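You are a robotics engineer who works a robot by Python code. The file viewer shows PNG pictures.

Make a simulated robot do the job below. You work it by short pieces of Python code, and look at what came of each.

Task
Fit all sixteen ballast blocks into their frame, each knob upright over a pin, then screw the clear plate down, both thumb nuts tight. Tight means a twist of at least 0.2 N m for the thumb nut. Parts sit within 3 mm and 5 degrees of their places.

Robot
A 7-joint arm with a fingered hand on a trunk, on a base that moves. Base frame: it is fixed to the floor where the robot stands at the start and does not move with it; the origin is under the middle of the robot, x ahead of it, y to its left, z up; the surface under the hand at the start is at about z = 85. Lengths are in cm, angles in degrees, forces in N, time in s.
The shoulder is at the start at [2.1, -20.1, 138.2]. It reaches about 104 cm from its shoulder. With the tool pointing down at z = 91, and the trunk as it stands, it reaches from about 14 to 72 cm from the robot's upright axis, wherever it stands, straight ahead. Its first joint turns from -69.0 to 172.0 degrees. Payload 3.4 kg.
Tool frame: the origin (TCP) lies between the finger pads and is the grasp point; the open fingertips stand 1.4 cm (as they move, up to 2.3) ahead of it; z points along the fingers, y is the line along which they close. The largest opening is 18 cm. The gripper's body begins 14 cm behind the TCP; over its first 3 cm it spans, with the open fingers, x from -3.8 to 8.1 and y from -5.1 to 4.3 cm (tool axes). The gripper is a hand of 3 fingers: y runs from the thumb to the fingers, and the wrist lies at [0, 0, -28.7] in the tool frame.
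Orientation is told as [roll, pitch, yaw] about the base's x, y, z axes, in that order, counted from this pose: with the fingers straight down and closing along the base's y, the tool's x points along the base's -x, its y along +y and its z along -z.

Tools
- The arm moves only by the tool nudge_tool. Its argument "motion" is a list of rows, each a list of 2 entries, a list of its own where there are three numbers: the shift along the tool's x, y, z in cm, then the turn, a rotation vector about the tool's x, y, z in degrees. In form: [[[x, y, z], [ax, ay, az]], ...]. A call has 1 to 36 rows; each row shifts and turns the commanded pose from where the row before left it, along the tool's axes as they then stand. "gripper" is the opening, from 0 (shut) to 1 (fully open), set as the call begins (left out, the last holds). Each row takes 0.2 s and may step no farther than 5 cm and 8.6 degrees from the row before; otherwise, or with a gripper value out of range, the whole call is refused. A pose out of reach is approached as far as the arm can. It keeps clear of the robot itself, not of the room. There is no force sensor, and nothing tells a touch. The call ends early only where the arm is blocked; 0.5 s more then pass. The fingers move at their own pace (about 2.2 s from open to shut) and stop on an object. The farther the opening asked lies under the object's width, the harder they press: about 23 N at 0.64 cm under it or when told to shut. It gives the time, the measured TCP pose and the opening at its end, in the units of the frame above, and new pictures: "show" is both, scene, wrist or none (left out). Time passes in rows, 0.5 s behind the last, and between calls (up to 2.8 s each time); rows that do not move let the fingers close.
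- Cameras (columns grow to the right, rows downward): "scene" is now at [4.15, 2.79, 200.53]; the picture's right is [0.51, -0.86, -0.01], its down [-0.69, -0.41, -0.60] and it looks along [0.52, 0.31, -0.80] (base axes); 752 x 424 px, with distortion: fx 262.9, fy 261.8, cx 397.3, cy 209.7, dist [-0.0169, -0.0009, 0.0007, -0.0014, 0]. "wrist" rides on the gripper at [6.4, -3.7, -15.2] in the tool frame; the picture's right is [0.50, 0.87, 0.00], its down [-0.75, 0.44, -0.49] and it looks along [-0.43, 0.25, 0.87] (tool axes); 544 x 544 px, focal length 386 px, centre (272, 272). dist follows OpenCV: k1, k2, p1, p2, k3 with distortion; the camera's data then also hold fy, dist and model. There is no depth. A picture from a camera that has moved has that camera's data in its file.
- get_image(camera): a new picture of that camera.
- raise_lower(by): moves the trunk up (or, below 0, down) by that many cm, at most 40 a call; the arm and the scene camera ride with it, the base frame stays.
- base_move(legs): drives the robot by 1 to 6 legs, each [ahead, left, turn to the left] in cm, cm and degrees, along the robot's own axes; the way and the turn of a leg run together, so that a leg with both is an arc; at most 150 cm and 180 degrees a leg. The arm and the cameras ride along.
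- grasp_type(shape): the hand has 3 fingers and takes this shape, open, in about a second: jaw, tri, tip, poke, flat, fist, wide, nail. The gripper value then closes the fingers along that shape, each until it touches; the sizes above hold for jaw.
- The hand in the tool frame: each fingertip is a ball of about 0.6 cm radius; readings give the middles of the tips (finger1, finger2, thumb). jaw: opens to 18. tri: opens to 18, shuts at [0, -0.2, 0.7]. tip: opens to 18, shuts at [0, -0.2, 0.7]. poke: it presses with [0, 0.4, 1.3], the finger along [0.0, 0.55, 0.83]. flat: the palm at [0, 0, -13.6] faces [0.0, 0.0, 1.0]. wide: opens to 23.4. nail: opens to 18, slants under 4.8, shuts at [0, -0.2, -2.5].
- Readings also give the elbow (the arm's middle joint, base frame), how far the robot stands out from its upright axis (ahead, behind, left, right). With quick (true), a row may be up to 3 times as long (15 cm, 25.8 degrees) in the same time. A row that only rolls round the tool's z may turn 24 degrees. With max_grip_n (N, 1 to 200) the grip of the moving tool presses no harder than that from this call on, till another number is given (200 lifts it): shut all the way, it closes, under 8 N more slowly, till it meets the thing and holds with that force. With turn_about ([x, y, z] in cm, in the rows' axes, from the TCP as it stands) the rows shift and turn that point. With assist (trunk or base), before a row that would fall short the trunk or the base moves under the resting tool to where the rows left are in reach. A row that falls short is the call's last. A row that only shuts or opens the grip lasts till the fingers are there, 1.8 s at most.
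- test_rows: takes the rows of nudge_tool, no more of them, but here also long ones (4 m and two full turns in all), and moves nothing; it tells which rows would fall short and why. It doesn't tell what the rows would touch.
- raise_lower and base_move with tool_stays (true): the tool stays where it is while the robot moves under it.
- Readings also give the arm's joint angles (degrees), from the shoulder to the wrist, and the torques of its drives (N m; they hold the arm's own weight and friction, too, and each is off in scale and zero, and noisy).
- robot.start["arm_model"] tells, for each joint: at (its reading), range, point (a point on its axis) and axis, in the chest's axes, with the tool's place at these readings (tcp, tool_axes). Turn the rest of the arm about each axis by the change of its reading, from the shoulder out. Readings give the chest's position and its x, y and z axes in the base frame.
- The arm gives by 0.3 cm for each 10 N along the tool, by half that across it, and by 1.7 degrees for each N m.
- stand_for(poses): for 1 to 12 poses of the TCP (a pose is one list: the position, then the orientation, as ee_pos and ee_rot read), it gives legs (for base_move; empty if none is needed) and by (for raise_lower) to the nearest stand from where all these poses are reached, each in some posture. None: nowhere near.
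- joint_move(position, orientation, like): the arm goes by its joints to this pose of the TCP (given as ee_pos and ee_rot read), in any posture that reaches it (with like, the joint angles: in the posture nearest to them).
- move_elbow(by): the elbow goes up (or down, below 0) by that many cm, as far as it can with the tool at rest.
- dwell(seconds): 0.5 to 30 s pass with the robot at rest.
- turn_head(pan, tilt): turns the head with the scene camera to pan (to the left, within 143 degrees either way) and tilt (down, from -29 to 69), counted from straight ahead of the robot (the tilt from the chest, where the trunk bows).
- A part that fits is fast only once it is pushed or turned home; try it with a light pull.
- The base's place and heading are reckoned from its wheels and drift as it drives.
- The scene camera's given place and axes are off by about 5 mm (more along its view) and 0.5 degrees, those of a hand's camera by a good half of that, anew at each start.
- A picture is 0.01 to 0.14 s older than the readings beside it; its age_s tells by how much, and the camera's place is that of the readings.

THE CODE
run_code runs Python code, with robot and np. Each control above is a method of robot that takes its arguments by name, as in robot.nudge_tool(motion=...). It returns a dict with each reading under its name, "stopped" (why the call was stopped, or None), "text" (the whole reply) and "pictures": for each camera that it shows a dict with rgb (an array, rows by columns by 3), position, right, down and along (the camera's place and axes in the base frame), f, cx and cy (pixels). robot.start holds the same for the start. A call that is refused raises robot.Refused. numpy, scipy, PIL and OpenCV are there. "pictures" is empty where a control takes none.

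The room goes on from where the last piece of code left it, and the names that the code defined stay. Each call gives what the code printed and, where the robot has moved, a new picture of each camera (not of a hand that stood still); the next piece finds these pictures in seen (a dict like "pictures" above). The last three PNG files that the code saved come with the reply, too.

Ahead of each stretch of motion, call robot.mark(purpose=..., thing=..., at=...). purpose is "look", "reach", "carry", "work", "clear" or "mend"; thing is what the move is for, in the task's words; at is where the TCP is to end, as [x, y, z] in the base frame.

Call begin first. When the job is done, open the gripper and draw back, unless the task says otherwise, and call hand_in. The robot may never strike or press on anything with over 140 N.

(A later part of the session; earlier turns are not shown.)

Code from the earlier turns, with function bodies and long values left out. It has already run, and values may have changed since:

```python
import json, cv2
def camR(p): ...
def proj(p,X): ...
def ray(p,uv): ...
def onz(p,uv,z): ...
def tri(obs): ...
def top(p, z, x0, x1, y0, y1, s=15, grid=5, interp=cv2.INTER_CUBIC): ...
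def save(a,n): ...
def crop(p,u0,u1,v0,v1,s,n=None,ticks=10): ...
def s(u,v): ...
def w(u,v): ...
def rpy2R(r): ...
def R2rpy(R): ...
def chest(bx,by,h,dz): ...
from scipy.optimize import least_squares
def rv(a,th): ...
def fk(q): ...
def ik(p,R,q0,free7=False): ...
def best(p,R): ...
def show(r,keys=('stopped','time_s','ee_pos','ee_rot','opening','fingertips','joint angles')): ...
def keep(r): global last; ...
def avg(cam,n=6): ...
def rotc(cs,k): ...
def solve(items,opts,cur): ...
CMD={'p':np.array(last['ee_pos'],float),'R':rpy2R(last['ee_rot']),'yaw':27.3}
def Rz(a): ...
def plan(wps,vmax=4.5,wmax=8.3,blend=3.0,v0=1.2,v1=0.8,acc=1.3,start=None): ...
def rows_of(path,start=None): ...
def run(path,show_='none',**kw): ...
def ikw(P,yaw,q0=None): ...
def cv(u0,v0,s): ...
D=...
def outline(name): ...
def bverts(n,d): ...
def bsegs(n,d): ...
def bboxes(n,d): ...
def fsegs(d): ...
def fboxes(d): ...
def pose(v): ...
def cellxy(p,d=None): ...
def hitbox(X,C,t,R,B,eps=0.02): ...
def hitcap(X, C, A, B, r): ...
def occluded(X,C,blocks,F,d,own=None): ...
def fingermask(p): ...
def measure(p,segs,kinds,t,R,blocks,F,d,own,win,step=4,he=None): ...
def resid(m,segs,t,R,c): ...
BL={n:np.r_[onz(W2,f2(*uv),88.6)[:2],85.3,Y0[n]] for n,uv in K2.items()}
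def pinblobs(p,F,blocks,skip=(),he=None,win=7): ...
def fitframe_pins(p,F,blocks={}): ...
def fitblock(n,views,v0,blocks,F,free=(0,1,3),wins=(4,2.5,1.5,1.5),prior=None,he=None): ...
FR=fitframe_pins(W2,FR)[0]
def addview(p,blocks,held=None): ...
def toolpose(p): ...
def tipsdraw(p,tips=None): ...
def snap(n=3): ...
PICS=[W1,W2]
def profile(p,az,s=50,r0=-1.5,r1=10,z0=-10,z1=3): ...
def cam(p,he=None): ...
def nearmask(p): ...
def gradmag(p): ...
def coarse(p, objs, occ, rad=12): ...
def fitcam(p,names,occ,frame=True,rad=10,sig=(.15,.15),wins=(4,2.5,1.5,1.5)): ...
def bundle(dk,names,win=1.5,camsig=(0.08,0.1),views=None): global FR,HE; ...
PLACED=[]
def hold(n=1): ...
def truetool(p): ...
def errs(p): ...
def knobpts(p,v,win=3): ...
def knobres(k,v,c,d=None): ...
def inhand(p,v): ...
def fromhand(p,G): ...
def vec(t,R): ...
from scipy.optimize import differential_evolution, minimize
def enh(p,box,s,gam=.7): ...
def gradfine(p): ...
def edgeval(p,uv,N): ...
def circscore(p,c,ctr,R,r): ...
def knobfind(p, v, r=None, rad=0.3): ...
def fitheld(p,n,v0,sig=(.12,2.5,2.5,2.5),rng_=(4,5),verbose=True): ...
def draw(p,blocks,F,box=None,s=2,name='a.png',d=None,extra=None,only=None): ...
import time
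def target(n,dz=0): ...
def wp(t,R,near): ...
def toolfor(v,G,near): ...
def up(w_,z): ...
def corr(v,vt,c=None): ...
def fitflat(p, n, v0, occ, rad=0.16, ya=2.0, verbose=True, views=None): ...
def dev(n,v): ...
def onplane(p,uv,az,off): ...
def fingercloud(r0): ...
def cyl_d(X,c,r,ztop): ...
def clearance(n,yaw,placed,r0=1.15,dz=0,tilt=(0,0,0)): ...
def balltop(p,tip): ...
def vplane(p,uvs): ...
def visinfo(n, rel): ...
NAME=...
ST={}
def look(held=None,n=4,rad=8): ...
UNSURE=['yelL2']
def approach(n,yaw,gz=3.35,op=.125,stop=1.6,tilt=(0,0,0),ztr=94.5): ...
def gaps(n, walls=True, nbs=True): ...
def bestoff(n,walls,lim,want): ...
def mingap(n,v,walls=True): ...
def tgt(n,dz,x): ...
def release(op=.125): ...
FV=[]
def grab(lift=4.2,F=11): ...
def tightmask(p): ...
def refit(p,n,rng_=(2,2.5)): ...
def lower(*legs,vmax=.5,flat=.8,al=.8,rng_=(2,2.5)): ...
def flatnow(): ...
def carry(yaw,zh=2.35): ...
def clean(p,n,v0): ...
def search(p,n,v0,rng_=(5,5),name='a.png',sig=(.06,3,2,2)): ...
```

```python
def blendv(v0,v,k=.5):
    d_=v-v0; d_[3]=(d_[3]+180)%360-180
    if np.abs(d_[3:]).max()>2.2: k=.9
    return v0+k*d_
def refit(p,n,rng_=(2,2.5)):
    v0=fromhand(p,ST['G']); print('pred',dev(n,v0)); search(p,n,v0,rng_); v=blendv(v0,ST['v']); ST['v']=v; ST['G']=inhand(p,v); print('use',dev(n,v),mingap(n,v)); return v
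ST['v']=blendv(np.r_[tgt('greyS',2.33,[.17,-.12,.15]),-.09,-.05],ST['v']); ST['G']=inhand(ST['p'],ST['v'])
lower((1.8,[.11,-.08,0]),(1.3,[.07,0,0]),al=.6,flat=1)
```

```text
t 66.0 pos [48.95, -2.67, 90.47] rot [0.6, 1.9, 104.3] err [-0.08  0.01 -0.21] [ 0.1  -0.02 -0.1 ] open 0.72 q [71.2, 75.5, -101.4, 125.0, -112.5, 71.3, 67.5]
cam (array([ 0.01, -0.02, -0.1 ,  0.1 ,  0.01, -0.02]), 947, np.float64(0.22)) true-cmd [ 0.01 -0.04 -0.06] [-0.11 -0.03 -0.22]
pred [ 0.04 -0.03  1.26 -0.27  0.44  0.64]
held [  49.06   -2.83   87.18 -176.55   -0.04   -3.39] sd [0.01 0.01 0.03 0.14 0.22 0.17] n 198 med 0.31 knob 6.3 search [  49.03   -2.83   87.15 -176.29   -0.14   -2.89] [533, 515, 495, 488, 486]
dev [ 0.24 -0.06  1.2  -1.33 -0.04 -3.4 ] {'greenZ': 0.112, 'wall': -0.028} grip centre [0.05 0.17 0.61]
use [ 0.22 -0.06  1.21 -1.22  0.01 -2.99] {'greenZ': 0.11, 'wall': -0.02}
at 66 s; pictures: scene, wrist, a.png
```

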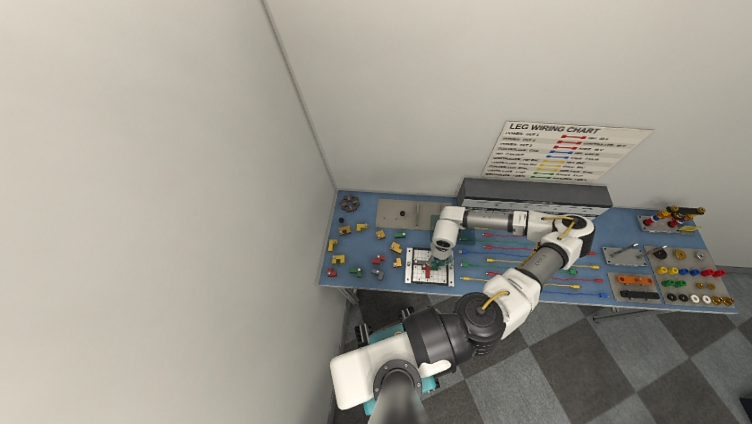

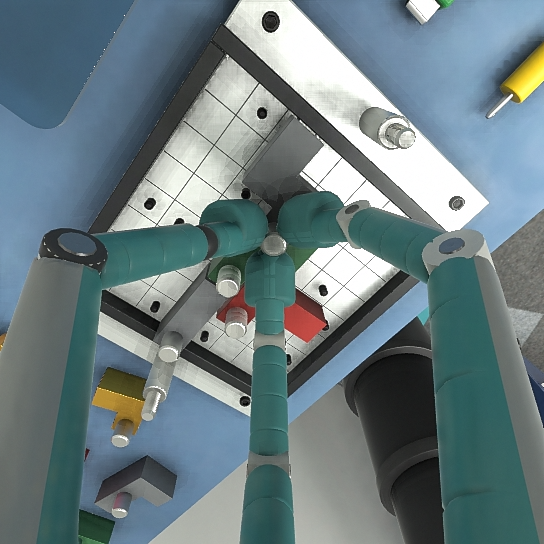

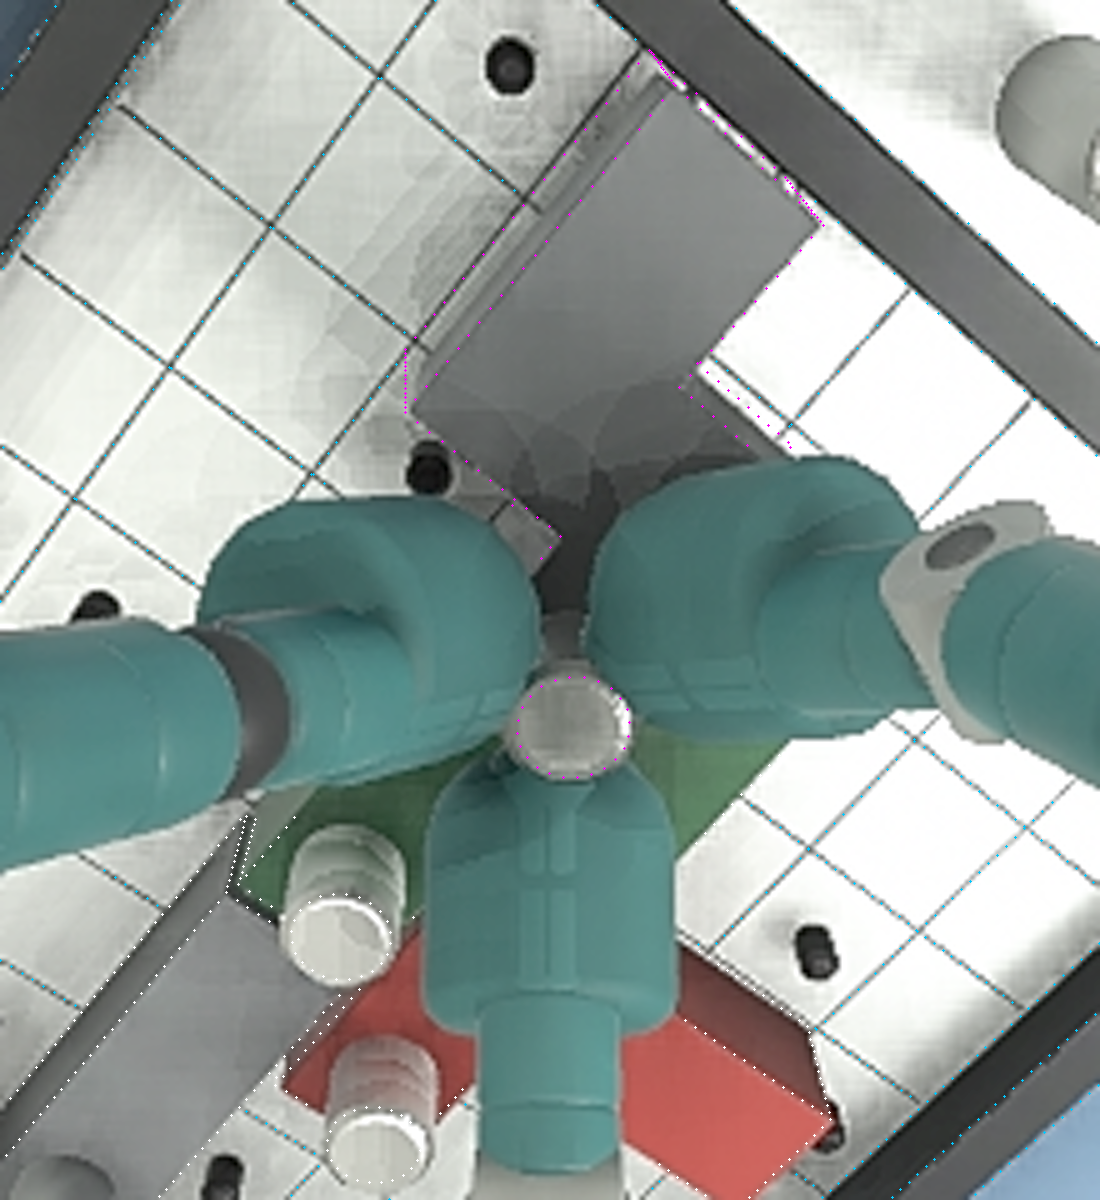

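```python
p=ST['p']; n='greyS'; vp=np.r_[tgt(n,1.26,[.04,-.03,-.27]),.44,.64]
q=clean(p,n,vp); 
hp=[a for a in PICS[-3:]]
save(np.vstack([np.hstack([crop(a,230,340,100,230,4) for a in hp]),np.hstack([crop(q,230,340,100,230,4),draw(p,{n:vp},FR,(230,340,100,230),4,None),crop(np.repeat(q['mask'][...,None],3,2).astype(np.uint8)*255,230,340,100,230,4)])]),'a.png')
print(p['rgb'][140,250:275,1], q['rgb'][140,250:275,1])
```

```text
[174 150 152 156 152 149 132 154 140 130 131 119 126 112  49  62  80 103 109 104  87  86  92  97  96] [174 164 164 164 154 154 152 154 140 130 131 119 126 112  49  62  80 103 109 104  87  86  92  97  96]
at 66 s; pictures: a.png
```

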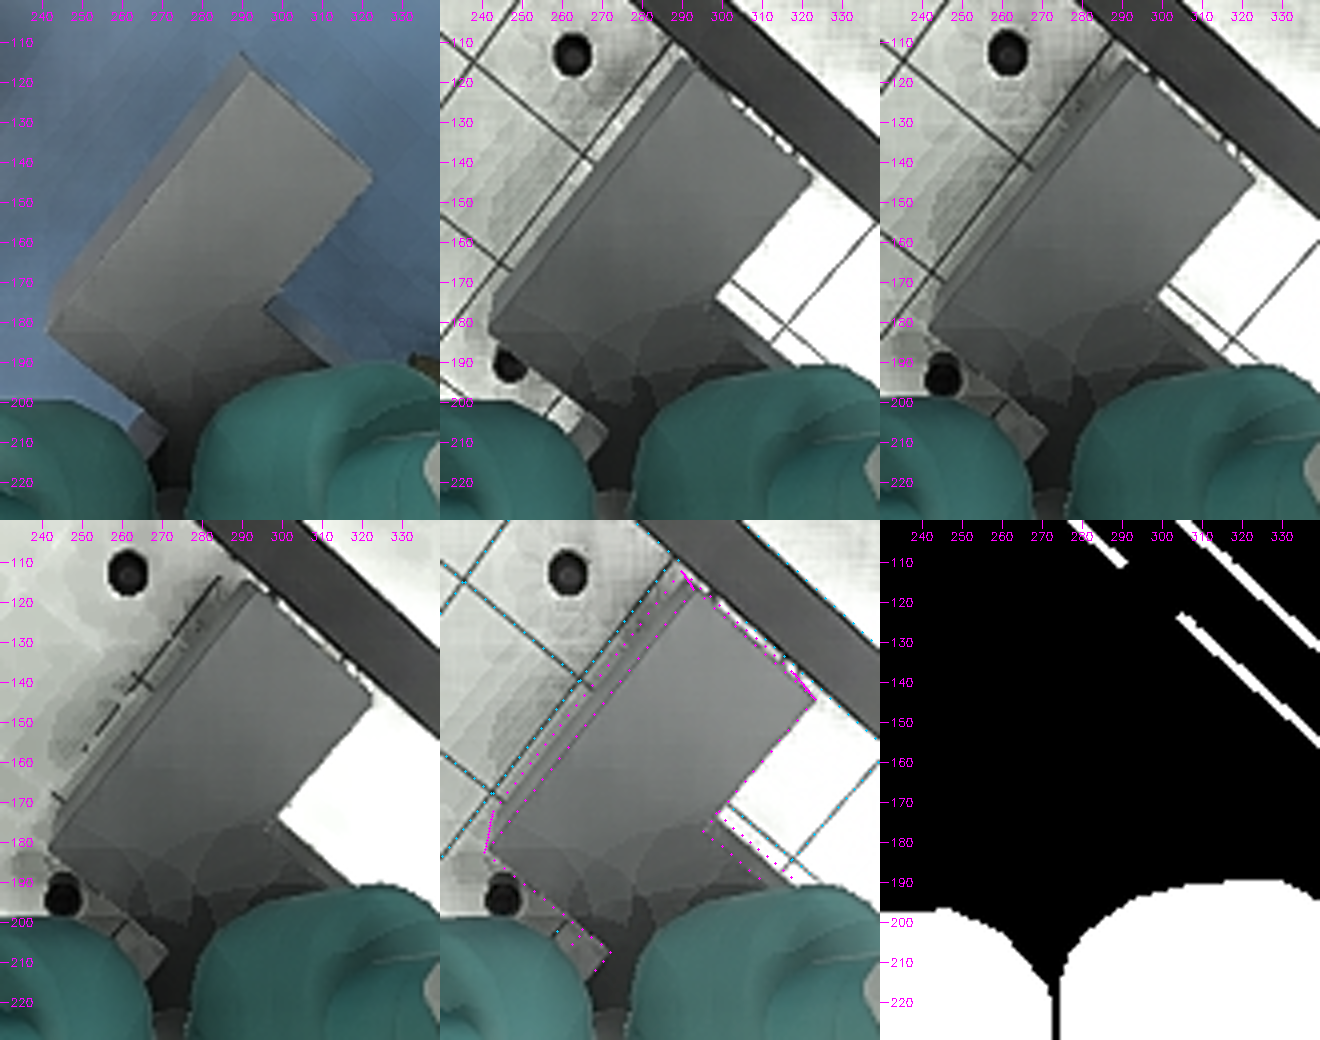

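```python
def clean(p,n,v0,skip=None):
    q={k:p[k] for k in p if k not in('fl','gf','gm','mask')}; c=cam(p)
    occ=dict({a:BL[a] for a in PLACED},**{n:v0}); S,K=fsegs(D)
    def lines(L):
        m=np.zeros((544,544),np.uint8)
        for nm,S_,v in L:
            t,R=pose(v); X=np.concatenate([a+(b-a)*np.linspace(0,1,int(np.linalg.norm(b-a)/.04)+2)[:,None] for a,b in S_])@R.T+t
            uv=proj(c,X); ok=(np.abs(uv-272)<268).all(1); X,uv=X[ok],uv[ok]
            if len(X): uv=uv[~occluded(X,c['position'],occ,FR,D,nm)].round().astype(int); m[uv[:,1],uv[:,0]]=1
        return m
    g=cv2.dilate(lines([('frame',S[K==1]*[1,1,1],FR)]),cv2.getStructuringElement(cv2.MORPH_ELLIPSE,(5,5)))>0
    out=p['rgb'].copy(); out[g]=cv2.morphologyEx(p['rgb'],cv2.MORPH_CLOSE,np.ones((4,4),np.uint8) if 0 else cv2.getStructuringElement(cv2.MORPH_ELLIPSE,(5,5)))[g]; q['rgb']=out
    m=lines([('frame',S[K==0],FR)]+[(a,bsegs(a,D),BL[a]) for a in PLACED if a!=n])
    q['mask']=p['mask']|(cv2.dilate(m,cv2.getStructuringElement(cv2.MORPH_CROSS,(3,3)))>0); return q
search(p,n,vp,(2,2.5)); save(crop(clean(p,n,vp),230,340,100,230,6),'b.png')
```

```text
held [ 48.98  -2.78  87.25 183.13   1.16  -1.09] sd [0.01 0.01 0.03 0.13 0.24 0.18] n 200 med 0.32 knob 6.3 search [ 48.94  -2.83  87.19 183.87  -0.01  -1.06] [521, 519, 512, 506, 498]
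dev [ 0.17 -0.01  1.27 -1.65  1.16 -1.09] {'greenZ': 0.05, 'wall': 0.014} grip centre [0.07 0.14 0.53]
at 66 s; pictures: a.png, b.png
```

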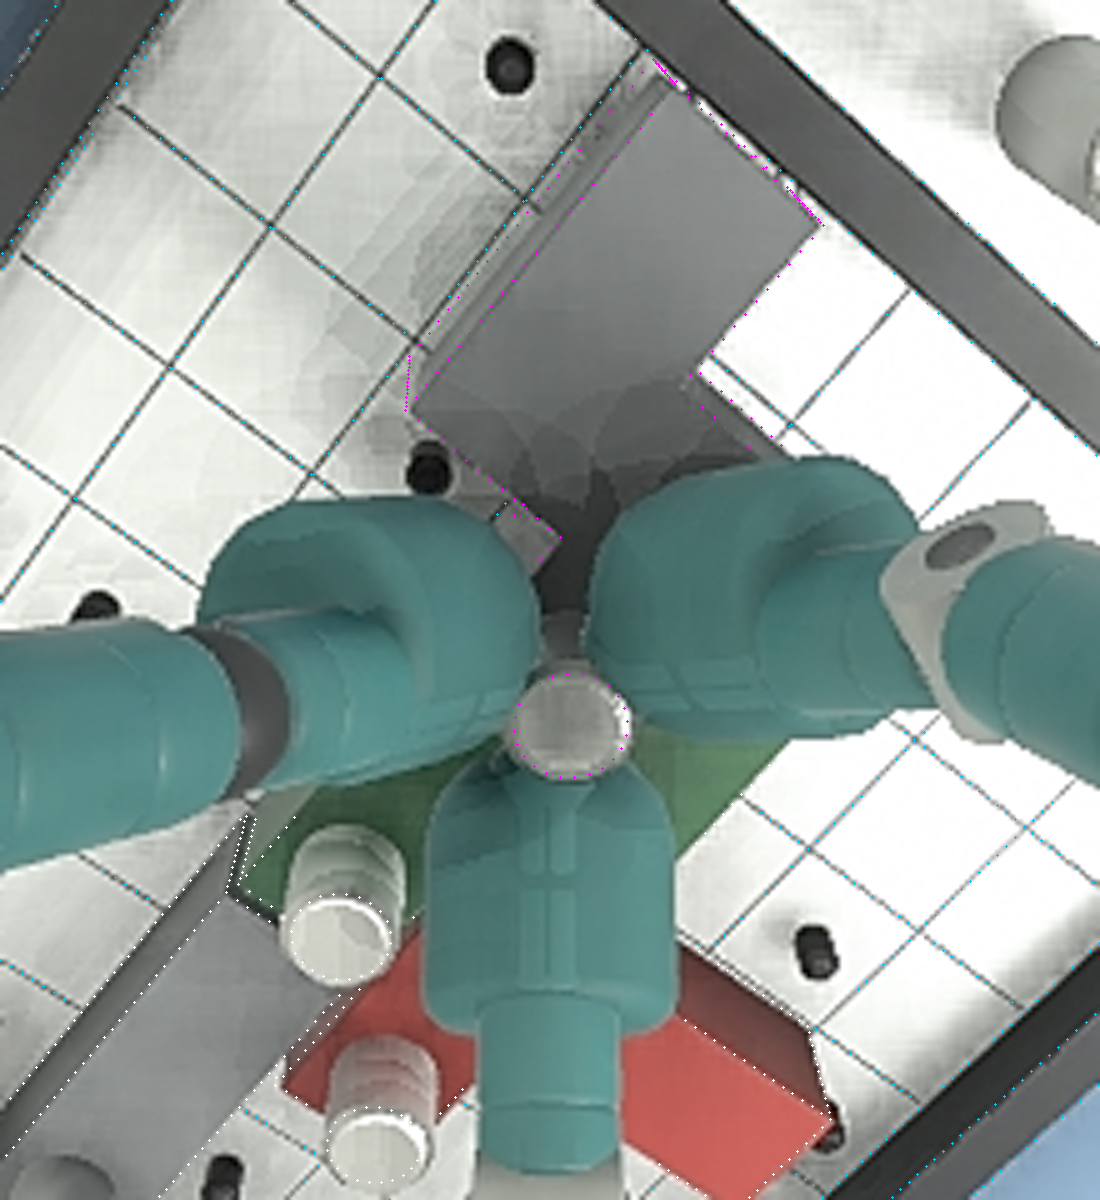

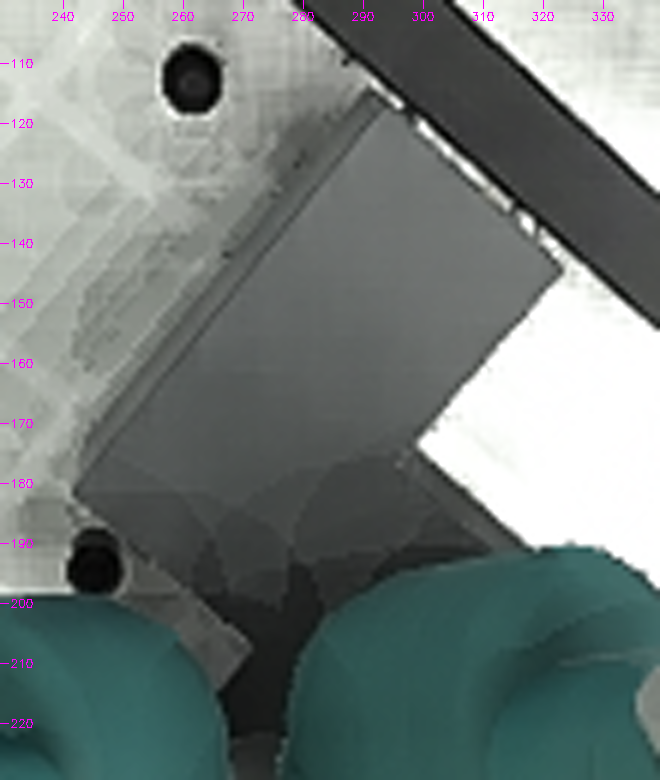

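```python
def edgevec(p,uv,N):
    gx,gy=gradfine(p); u=np.clip(uv[:,0],0,542); v=np.clip(uv[:,1],0,542); u0=u.astype(int); v0=v.astype(int); a=(u-u0)[:,None]; b=(v-v0)[:,None]
    def bi(g): return g[v0,u0]*(1-a)*(1-b)+g[v0,u0+1]*a*(1-b)+g[v0+1,u0]*(1-a)*b+g[v0+1,u0+1]*a*b
    return bi(gx)*N[:,:1]+bi(gy)*N[:,1:]
def fitheld(p,n,v0,sig=(.12,2.5,2.5,2.5),rng_=(4,5),verbose=True):
    v0=np.r_[v0,0,0][:6]; c=cam(p); C=c['position']; S=bsegs(n,D); K=np.zeros(len(S)); top_=np.array([0,0,D['h']+D['kh']])
    kc,ks,_=knobfind(p,v0); kuv=proj(c,kc); dr=(kc-C)/abs((kc-C)[2]); fm=fingermask(p); sig=np.r_[sig,.035,.035]
    def mk(x):   # dz, yaw, tx, ty, knob dx, dy
        R=pose(np.r_[0,0,0,v0[3:]+x[1:4]])[1]; return np.r_[kc+[x[4],x[5],0]-dr*x[0]-R@top_,v0[3:]+x[1:4]]
    L=[];TT=[];typ=[];ch=[]; nc=0
    for i,(a,b) in enumerate(S):
        k=int(np.linalg.norm(b-a)/.09); L+=list(a+(b-a)*((np.arange(k)+.5)/k)[:,None]); TT+=[(b-a)/np.linalg.norm(b-a)*.05]*k; typ+=[i]*k
        m_=max(1,k//9); ch+=list(nc+np.arange(k)*m_//k); nc+=m_
    L=np.array(L);TT=np.array(TT);typ=np.array(typ);ch=np.array(ch); BX=bboxes(n,D)
    t,R=pose(mk(np.zeros(6))); ui=np.clip(proj(c,L@R.T+t).round().astype(int),0,543); near=cv2.erode(fm.astype(np.uint8),np.ones((13,13),np.uint8))>0
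    ok=~near[ui[:,1],ui[:,0]]; L,TT,typ,ch=L[ok],TT[ok],typ[ok],ch[ok]; Rc=camR(c); occ=[(pose(BL[a]),bboxes(a,D)) for a in PLACED if a!=n]+[(pose(FR),fboxes(D))]
    X=L@R.T+t; hid=np.zeros(len(L),bool)
    for (to,Ro),B in occ: hid|=hitbox(X,C,to,Ro,B,-.03)
    L,TT,typ,ch=L[~hid],TT[~hid],typ[~hid],ch[~hid]
    def pj(X): y=(X-C)@Rc.T; return y[:,:2]/y[:,2:]*c['f']+272
    def score(x):
        t,R=pose(mk(x)); X=L@R.T+t; uv=pj(X); T=pj(X+TT@R.T)-uv; ln=np.linalg.norm(T,axis=1); N=np.c_[T[:,1],-T[:,0]]/ln[:,None]
        ui=np.clip(uv.round().astype(int),0,543); ok=~fm[ui[:,1],ui[:,0]]&(np.linalg.norm(uv-kuv,axis=1)>16)&~hitbox(X,C,t,R,BX,.005)
        if ok.sum()<3: return -1e3
        U=uv[ok]; ty=typ[ok]; df=U[None]-U[:,None]; dn=np.abs((df*N[ok][:,None]).sum(-1)); dd=dn+1e3*((ty[:,None]==ty[None])|(np.linalg.norm(df,axis=-1)>2.5))
        w_=np.clip(.5+(dd.min(1)-.8)/2,.5,1)*ln[ok]; ev=edgevec(p,U,N[ok]); W=np.bincount(ch[ok],w_,nc)
        E=np.linalg.norm(np.stack([np.bincount(ch[ok],w_*ev[:,k],nc) for k in range(3)],1),axis=1)/(W+1e-9)
        return (W*(np.log1p(E/2.5)*2-1)).sum()-2*((x/sig)**2).sum()
    ga=np.arange(-rng_[0],rng_[0]+.1,1.); gt=np.arange(-rng_[1],rng_[1]+.1,1.25)
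    sc=sorted([(score(np.array([0,a,b,d_,0,0])),a,b,d_) for a in ga for b in gt for d_ in gt],reverse=True)
    res=[]
    for s_ in sc[:6]+[(0,0,0,0)]:
        x=np.r_[0,s_[1:],0,0]; o=minimize(lambda x:-score(x),x,method='Nelder-Mead',options=dict(xatol=.01,fatol=.03,maxfev=500,initial_simplex=np.r_[[x],x+np.diag([.06,.6,.7,.7,.03,.03])])); res.append((o.fun,o.x))
    res.sort(key=lambda a:a[0]); v=mk(res[0][1])
    if verbose: print('held',v,'knob',round(ks,1),[(round(-a[0]),a[1][1:4].round(1).tolist()) for a in res[:5]])
    return v
t0=time.time(); search(p,n,vp,(2,2.5)); print(time.time()-t0)
```

```text
held [ 48.88  -2.84  87.22 183.71  -0.39   0.84] knob 6.3 [(681, [-0.8, -0.8, 0.2]), (680, [-0.9, -0.8, 0.0]), (679, [-1.2, -0.5, -1.9]), (677, [-1.3, -0.8, -1.2]), (660, [-1.1, 1.2, -0.8])]
dev [ 0.06 -0.06  1.25 -1.07 -0.39  0.84] {'greenZ': 0.084, 'wall': -0.013} grip centre [0.05 0.14 0.56]
14.679875135421753
at 66 s; pictures: a.png
```

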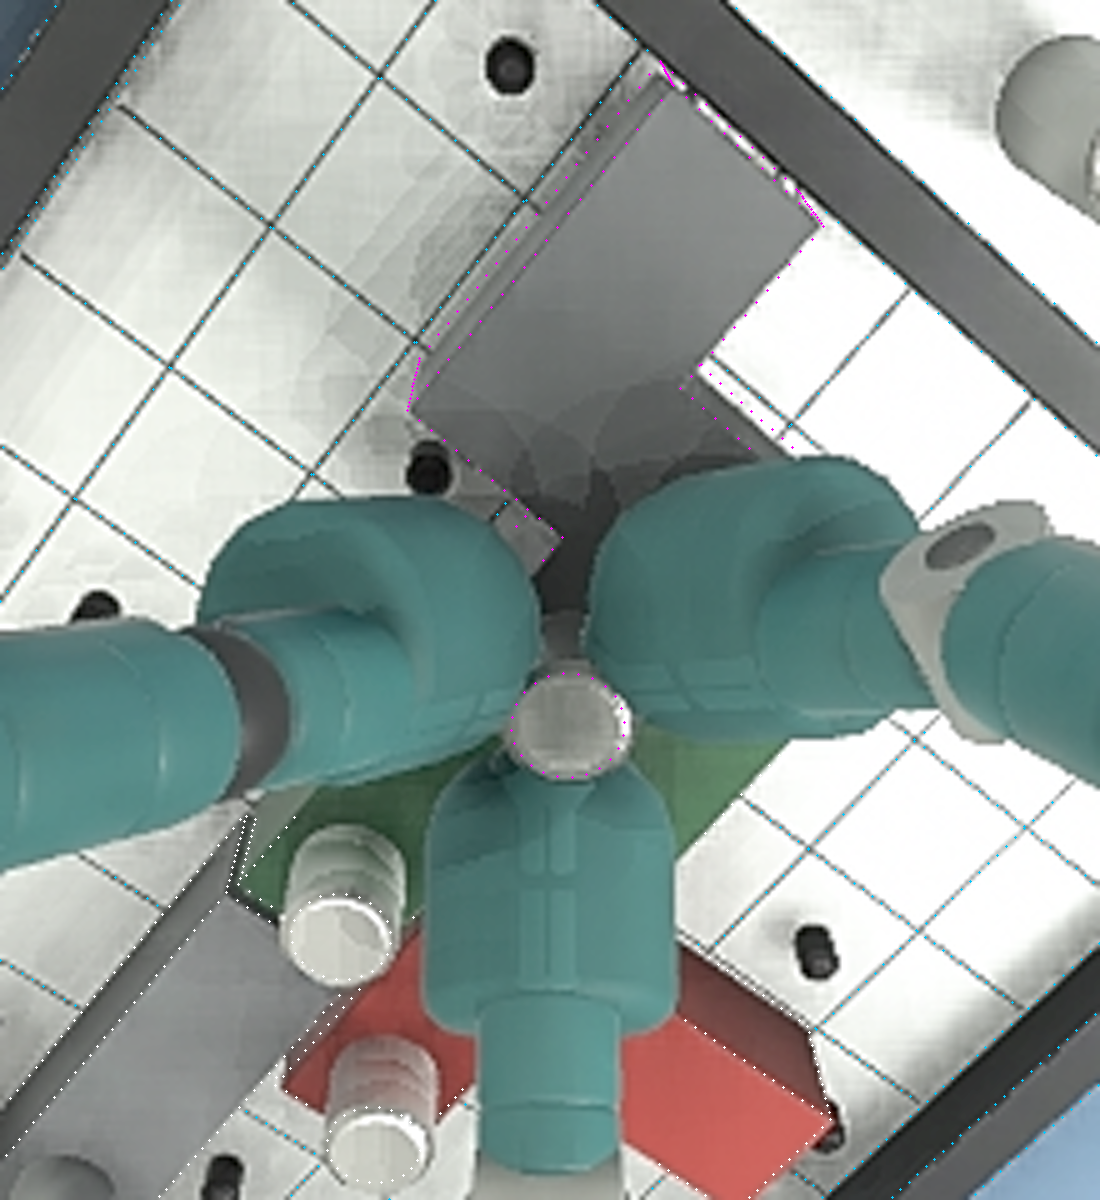

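```python
e=cv(230,100,6); c=cam(p); V=bverts(n,D); t,R=pose(vp)
for z in (D['h'],0): print(z,[(i,proj(c,t+R@[*a,z]).round(1).tolist()) for i,a in enumerate(V)])
obs=[(e(386,106),D['h']),(e(563,270),D['h']),(e(75,495),D['h']),(e(402,462),D['h']),(e(253,648),D['h']),(e(370,91),0),(e(416,443),0)]
ids=[np.argmin([np.linalg.norm(proj(c,t+R@[*a,z])-uv) for a in V]) for uv,z in obs]; print(ids)
kuv=proj(c,knobfind(p,vp)[0])
def f(x):
    t,R=pose(x); return np.concatenate([proj(c,t+R@[*V[i],z])-uv for i,(uv,z) in zip(ids,obs)]+[proj(c,t+R@[0,0,D['h']+D['kh']])-kuv,[(x[2]-vp[2])/.1]])
r=least_squares(f,vp); print(dev(n,r.x),r.fun); draw(p,{n:r.x},FR,(230,340,100,270),7); vman=r.x
```

```text
1.9618072851436152 [(0, [247.8, 236.1]), (1, [275.6, 256.8]), (2, [325.1, 202.4]), (3, [295.3, 177.3]), (4, [323.3, 144.3]), (5, [293.0, 116.8]), (6, [240.7, 182.7]), (7, [272.2, 207.6])]
0 [(0, [249.1, 221.8]), (1, [274.5, 241.0]), (2, [319.5, 190.6]), (3, [292.3, 167.4]), (4, [317.5, 137.3]), (5, [290.0, 112.3]), (6, [242.8, 172.4]), (7, [271.3, 195.3])]
[np.int64(5), np.int64(4), np.int64(6), np.int64(3), np.int64(7), np.int64(5), np.int64(3)]
[-0.27 -0.03  1.34  0.58  0.52  7.12] [-0.94 -0.15  0.25 -0.35  0.32  0.69 -0.33  0.87  1.91  0.54  2.1   1.52 -2.62 -2.51 -0.73 -0.88  0.76]
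at 66 s; pictures: a.png
```

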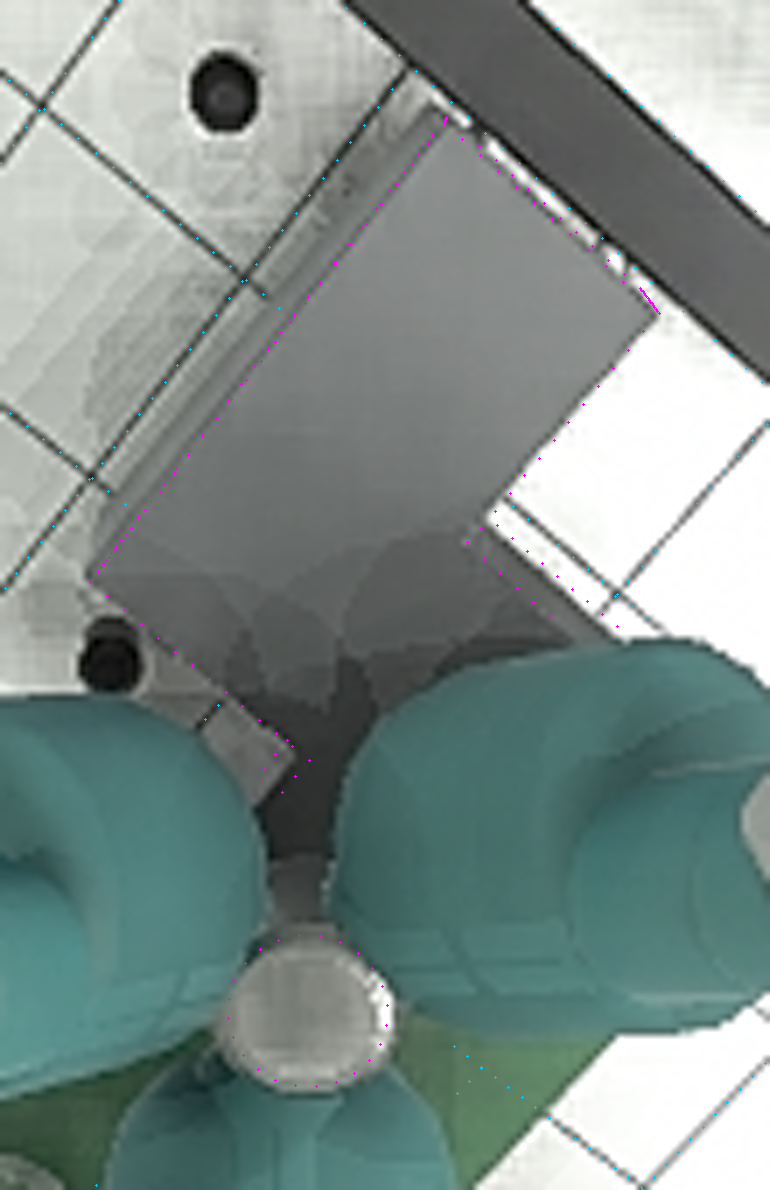

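```python
def manual(p,n,v0,obs):
    c=cam(p); V=bverts(n,D); kuv=proj(c,knobfind(p,v0)[0])
    def f(x):
        t,R=pose(x); o=[]
        for (i,j,z),uv in obs:
            a,b=proj(c,t+R@[*V[i],z]),proj(c,t+R@[*V[j],z]); T=(b-a)/np.linalg.norm(b-a); o.append((uv-a)@[T[1],-T[0]])
        return np.r_[o,(proj(c,t+R@[0,0,D['h']+D['kh']])-kuv)*.7,(x[2]-v0[2])/.1]
    r=least_squares(f,v0); print(dev(n,r.x),r.fun); return r.x
H=D['h']
vman=manual(p,n,vp,[((5,6,0),e(368,91)),((5,6,0),e(120,423)),((5,6,H),e(386,106)),((5,6,H),e(75,495)),((2,3,0),e(418,441)),((2,3,0),e(527,546)),((2,3,H),e(402,462)),((2,3,H),e(490,548)),((4,5,H),e(386,104)),((4,5,H),e(563,268)),((3,4,H),e(565,270)),((3,4,H),e(418,443)),((6,7,H),e(75,495)),((6,7,H),e(253,648)),((7,0,H),e(251,648))])
src=clean
def clean(p,n,v0):
    q=src(p,n,v0); c=cam(p); S,K=fsegs(D); m=np.zeros((544,544),np.uint8); t,R=pose(FR)
    X=np.concatenate([a+(b-a)*np.linspace(0,1,400)[:,None] for a,b in S[K==0]])@R.T+t; uv=proj(c,X); ok=(np.abs(uv-272)<268).all(1); X,uv=X[ok],uv[ok]
    tb,Rb=pose(v0); uv=uv[~hitbox(X,c['position'],tb,Rb,bboxes(n,D),.15)&~hitbox(X,c['position'],t,R,fboxes(D))].round().astype(int); m[uv[:,1],uv[:,0]]=1
    q['mask']=q['mask']|(cv2.dilate(m,cv2.getStructuringElement(cv2.MORPH_ELLIPSE,(5,5)))>0); return q
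search(p,n,vp,(2,3.75))
```

```text
[-0.1   0.    1.27 -0.44  1.27  3.94] [-0.86  1.12  0.33  0.17 -0.67  0.64 -0.91  0.37 -0.16  0.1   0.04  0.01  0.21 -0.73 -1.14 -0.32 -0.61  0.09]
held [ 48.97  -2.77  87.19 183.61   0.69  -1.58] knob 6.3 [(586, [-0.9, 0.2, -2.2]), (582, [-1.0, 1.1, 0.5]), (578, [-0.9, 0.4, -1.3]), (576, [-0.6, 1.2, -2.0]), (574, [-0.9, 1.3, -1.3])]
dev [ 0.15  0.    1.22 -1.16  0.69 -1.58] {'greenZ': 0.05, 'wall': 0.044} grip centre [0.03 0.16 0.59]
at 66 s; pictures: a.png
```

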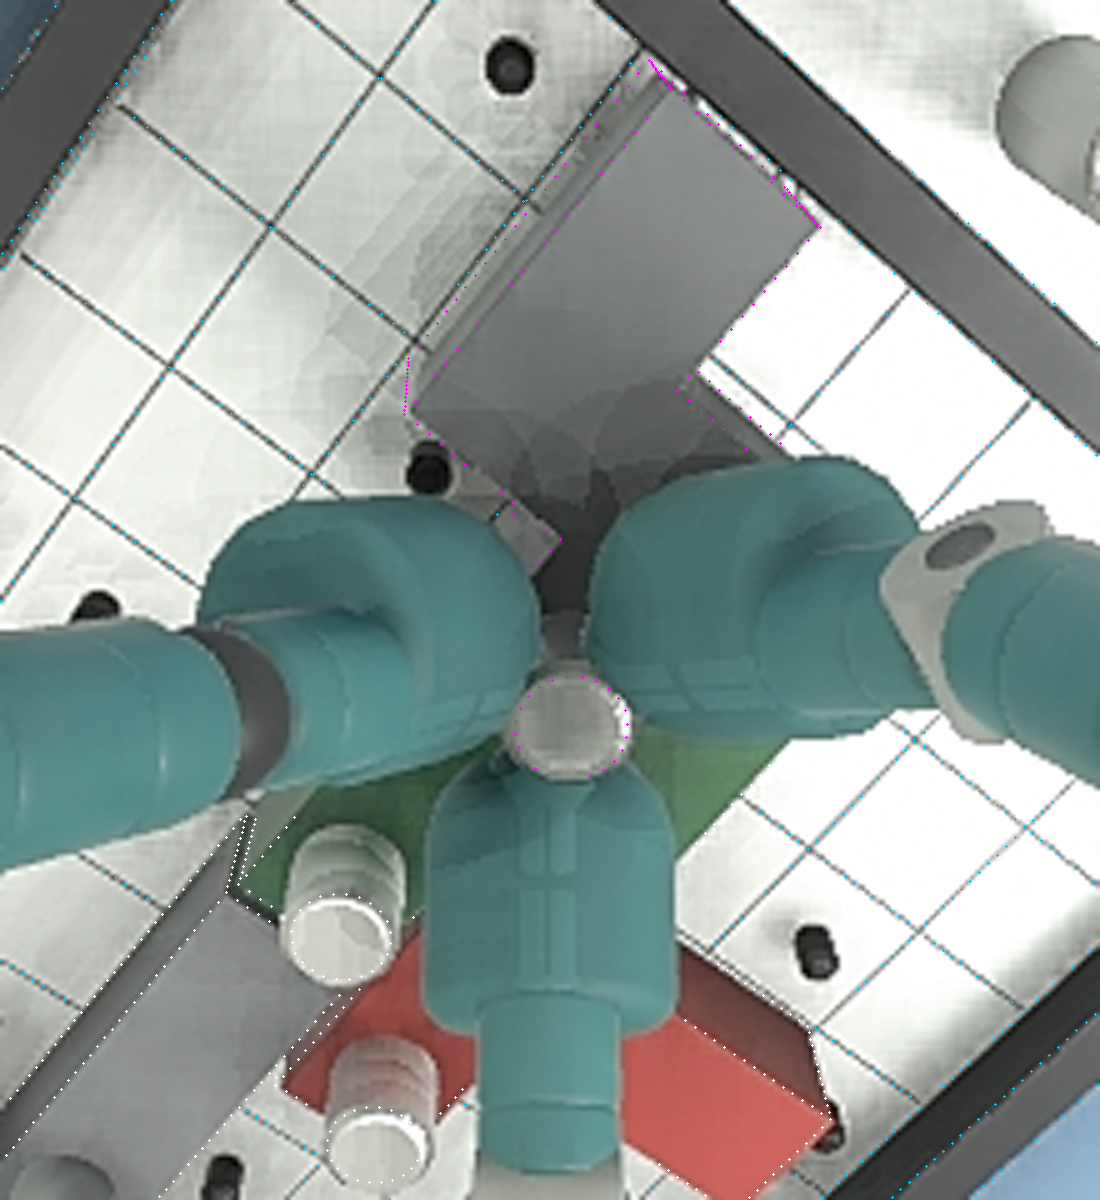

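```python
ST['v']=np.r_[tgt(n,1.25,[.02,0,-.7]),1.,1.8]; ST['G']=inhand(ST['p'],ST['v'])
lower((1.05,[.06,.02,0]),(0.04,[.06,.02,0]),vmax=.35); flatnow()
```

```text
t 67.4 pos [48.93, -2.64, 89.49] rot [-0.8, 3.4, 105.1] err [-0.03 -0.04  0.03] [-0.01  0.05  0.06] open 0.75 q [70.1, 73.7, -101.9, 125.3, -116.1, 71.7, 69.9]
cam (array([ 0.01, -0.02, -0.06, -0.  ,  0.04,  0.04]), 1026, np.float64(0.26)) true-cmd [ 0.01 -0.03  0.06] [-0.15  0.07  0.  ]
pred [ 0.05  0.02  0.14  0.22 -0.05  0.1 ]
held [  48.95   -2.72   86.12 -175.69    1.01   -2.16] knob 6.7 [(743, [-0.7, 1.1, -2.3]), (737, [-0.7, 0.7, -2.5]), (730, [-0.6, -0.2, -2.3]), (724, [-0.7, 0.2, -1.7]), (721, [-0.5, -0.7, -2.0])]
dev [ 0.14  0.06  0.14 -0.47  1.01 -2.16] {'greenZ': 0.006, 'wall': 0.129} grip centre [0.07 0.16 0.56]
use [ 0.14  0.05  0.14 -0.4   0.9  -1.93] {'greenZ': 0.01, 'wall': 0.129}
flat [ 0.02  0.03  0.   -0.23] 190 {'greenZ': 0.039, 'wall': 0.11}
at 67 s; pictures: scene, wrist, a.png
```

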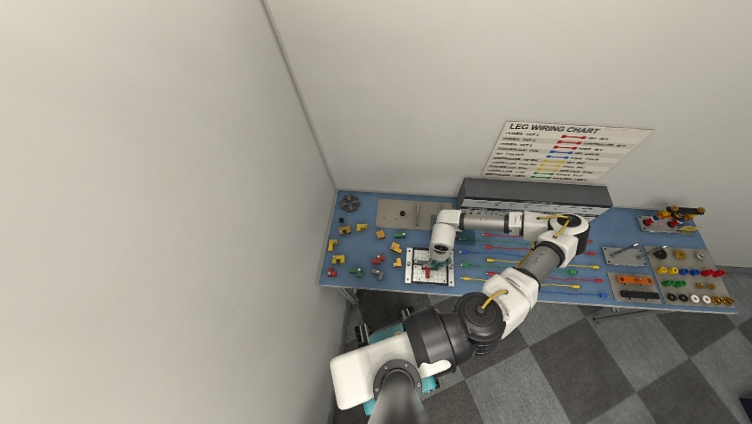

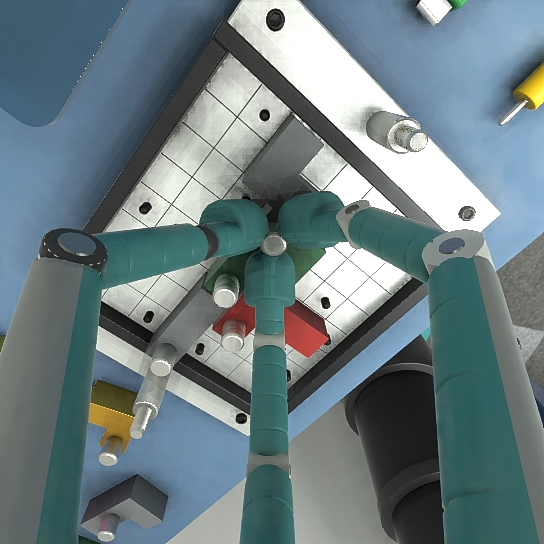

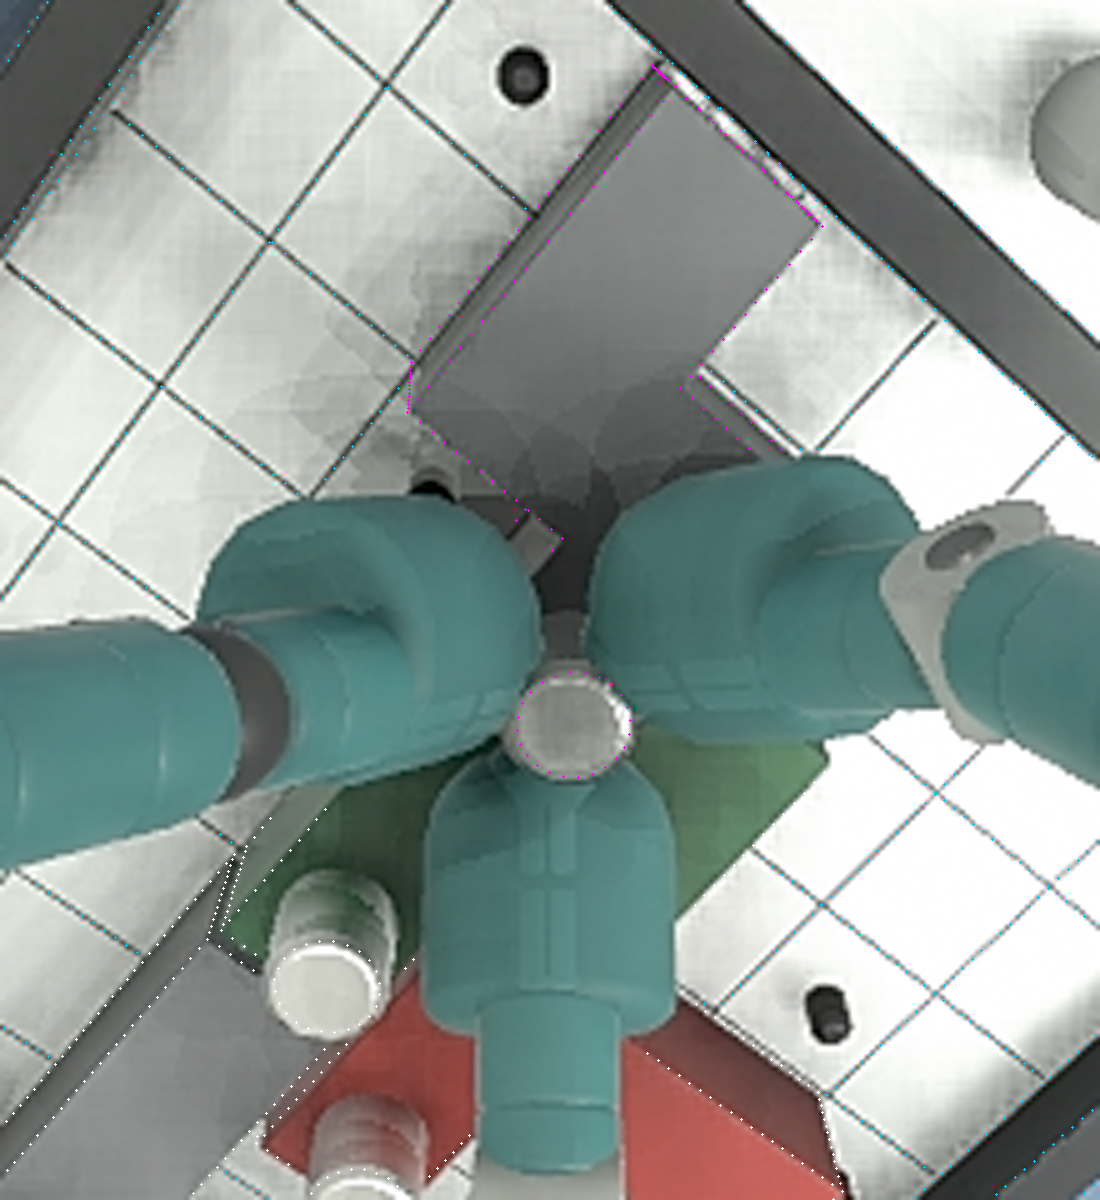

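```python
def release(op=.125,name='c.png'):
    n=ST['n']; robot.mark(purpose='clear',thing='ballast block (%s)'%NAME[n],at=CMD['p'].round(2).tolist())
    v=flatnow(); run(hold(),gripper=op); BL[n]=v; ST.pop('G'); PLACED.append(n); UNSURE.append(n)
    p=look(); UNSURE.remove(n); v,k=fitflat(clean(p,n,np.r_[v,0,0]),n,v,BL,rad=.12,ya=1.5); BL[n]=v; print('placed',dev(n,v),k,mingap(n,v)); ST['p']=p; FV.append(p)
    draw(p,{m:BL[m] for m in PLACED},FR,(150,390,100,350),4,name,only=n)
release()
approach('orV',98); ST['d'][:2]*=.6
if np.abs(ST['d'][:2]).max()<.25: grab(F=20)
```

```text
flat [ 0.02  0.03  0.   -0.23] 190 {'greenZ': 0.039, 'wall': 0.11}
t 68.7 pos [49.13, -2.66, 89.42] rot [-0.8, 3.6, 105.1] err [ 0.17 -0.06 -0.04] [-0.2  -0.    0.06] open 2.32 q [70.1, 73.8, -101.9, 125.3, -116.2, 71.7, 69.7]
cam (array([0.  , 0.05, 0.01, 0.04, 0.03, 0.01]), 1013, np.float64(0.27)) true-cmd [ 0.06 -0.1   0.04] [-0.2  -0.01  0.01]
placed [ 0.08 -0.08  0.   -0.27] 182 {'greenZ': 0.111, 'wall': 0.005}
t 71.1 pos [45.83, 15.22, 89.99] rot [0.0, 0.1, 97.9] err [-0.02  0.03 -0.14] [-0.1  -0.01 -0.1 ] open 2.27 q [70.9, 46.0, -98.3, 117.0, -112.6, 77.3, 94.1]
cam (array([ 0.07,  0.06,  0.04, -0.04, -0.02,  0.02]), 841, np.float64(0.19)) true-cmd [-0.1   0.15 -0.12] [-0.18 -0.02 -0.08]
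block moved by [ 0.01  0.    0.   -0.04] 193
to go [ 0.11 -0.15 -1.48]
t 72.0 pos [45.84, 15.16, 88.62] rot [0.0, 0.1, 97.9] err [-0.07  0.06 -0.03] [-0.1  -0.01 -0.1 ] open 2.27 q [69.6, 45.8, -98.8, 115.9, -113.9, 76.1, 93.6]
t 73.6 pos [45.85, 15.21, 88.59] rot [0.0, 0.1, 97.9] err [-0.06  0.11 -0.06] [-0.1  -0.01 -0.1 ] open 0.86 q [69.6, 45.8, -98.8, 115.8, -113.9, 76.1, 93.6]
[[0.91, 0.5, 0.69], [-0.91, 0.5, 0.69], [0.0, -0.91, 0.5]]
t 75.0 pos [45.84, 15.16, 92.89] rot [0.0, 0.1, 97.9] err [-0.07  0.06  0.04] [-0.1  -0.01 -0.1 ] open 0.06 q [73.1, 47.0, -97.1, 119.2, -110.2, 79.2, 94.3]
[[0.63, 0.39, 0.79], [-0.79, 0.22, 0.82], [0.04, -0.46, 0.6]]
cam (array([ 0.08, -0.02, -0.09, -0.  , -0.07,  0.  ]), 858, np.float64(0.19)) true-cmd [-0.04  0.04  0.02] [-0.12 -0.07 -0.08]
held [45.02 15.72 89.61 16.62  7.12  8.63] knob 2.5 [(-69, [-1.6, 7.1, 8.6]), (-70, [-2.1, 6.5, 8.0]), (-71, [2.0, 7.9, 4.6]), (-72, [2.5, 7.6, 5.3]), (-73, [3.4, 6.9, 7.6])]
grip centre [-0.28  0.38  0.46]
at 75 s; pictures: scene, wrist, c.png, a.png, b.png
```

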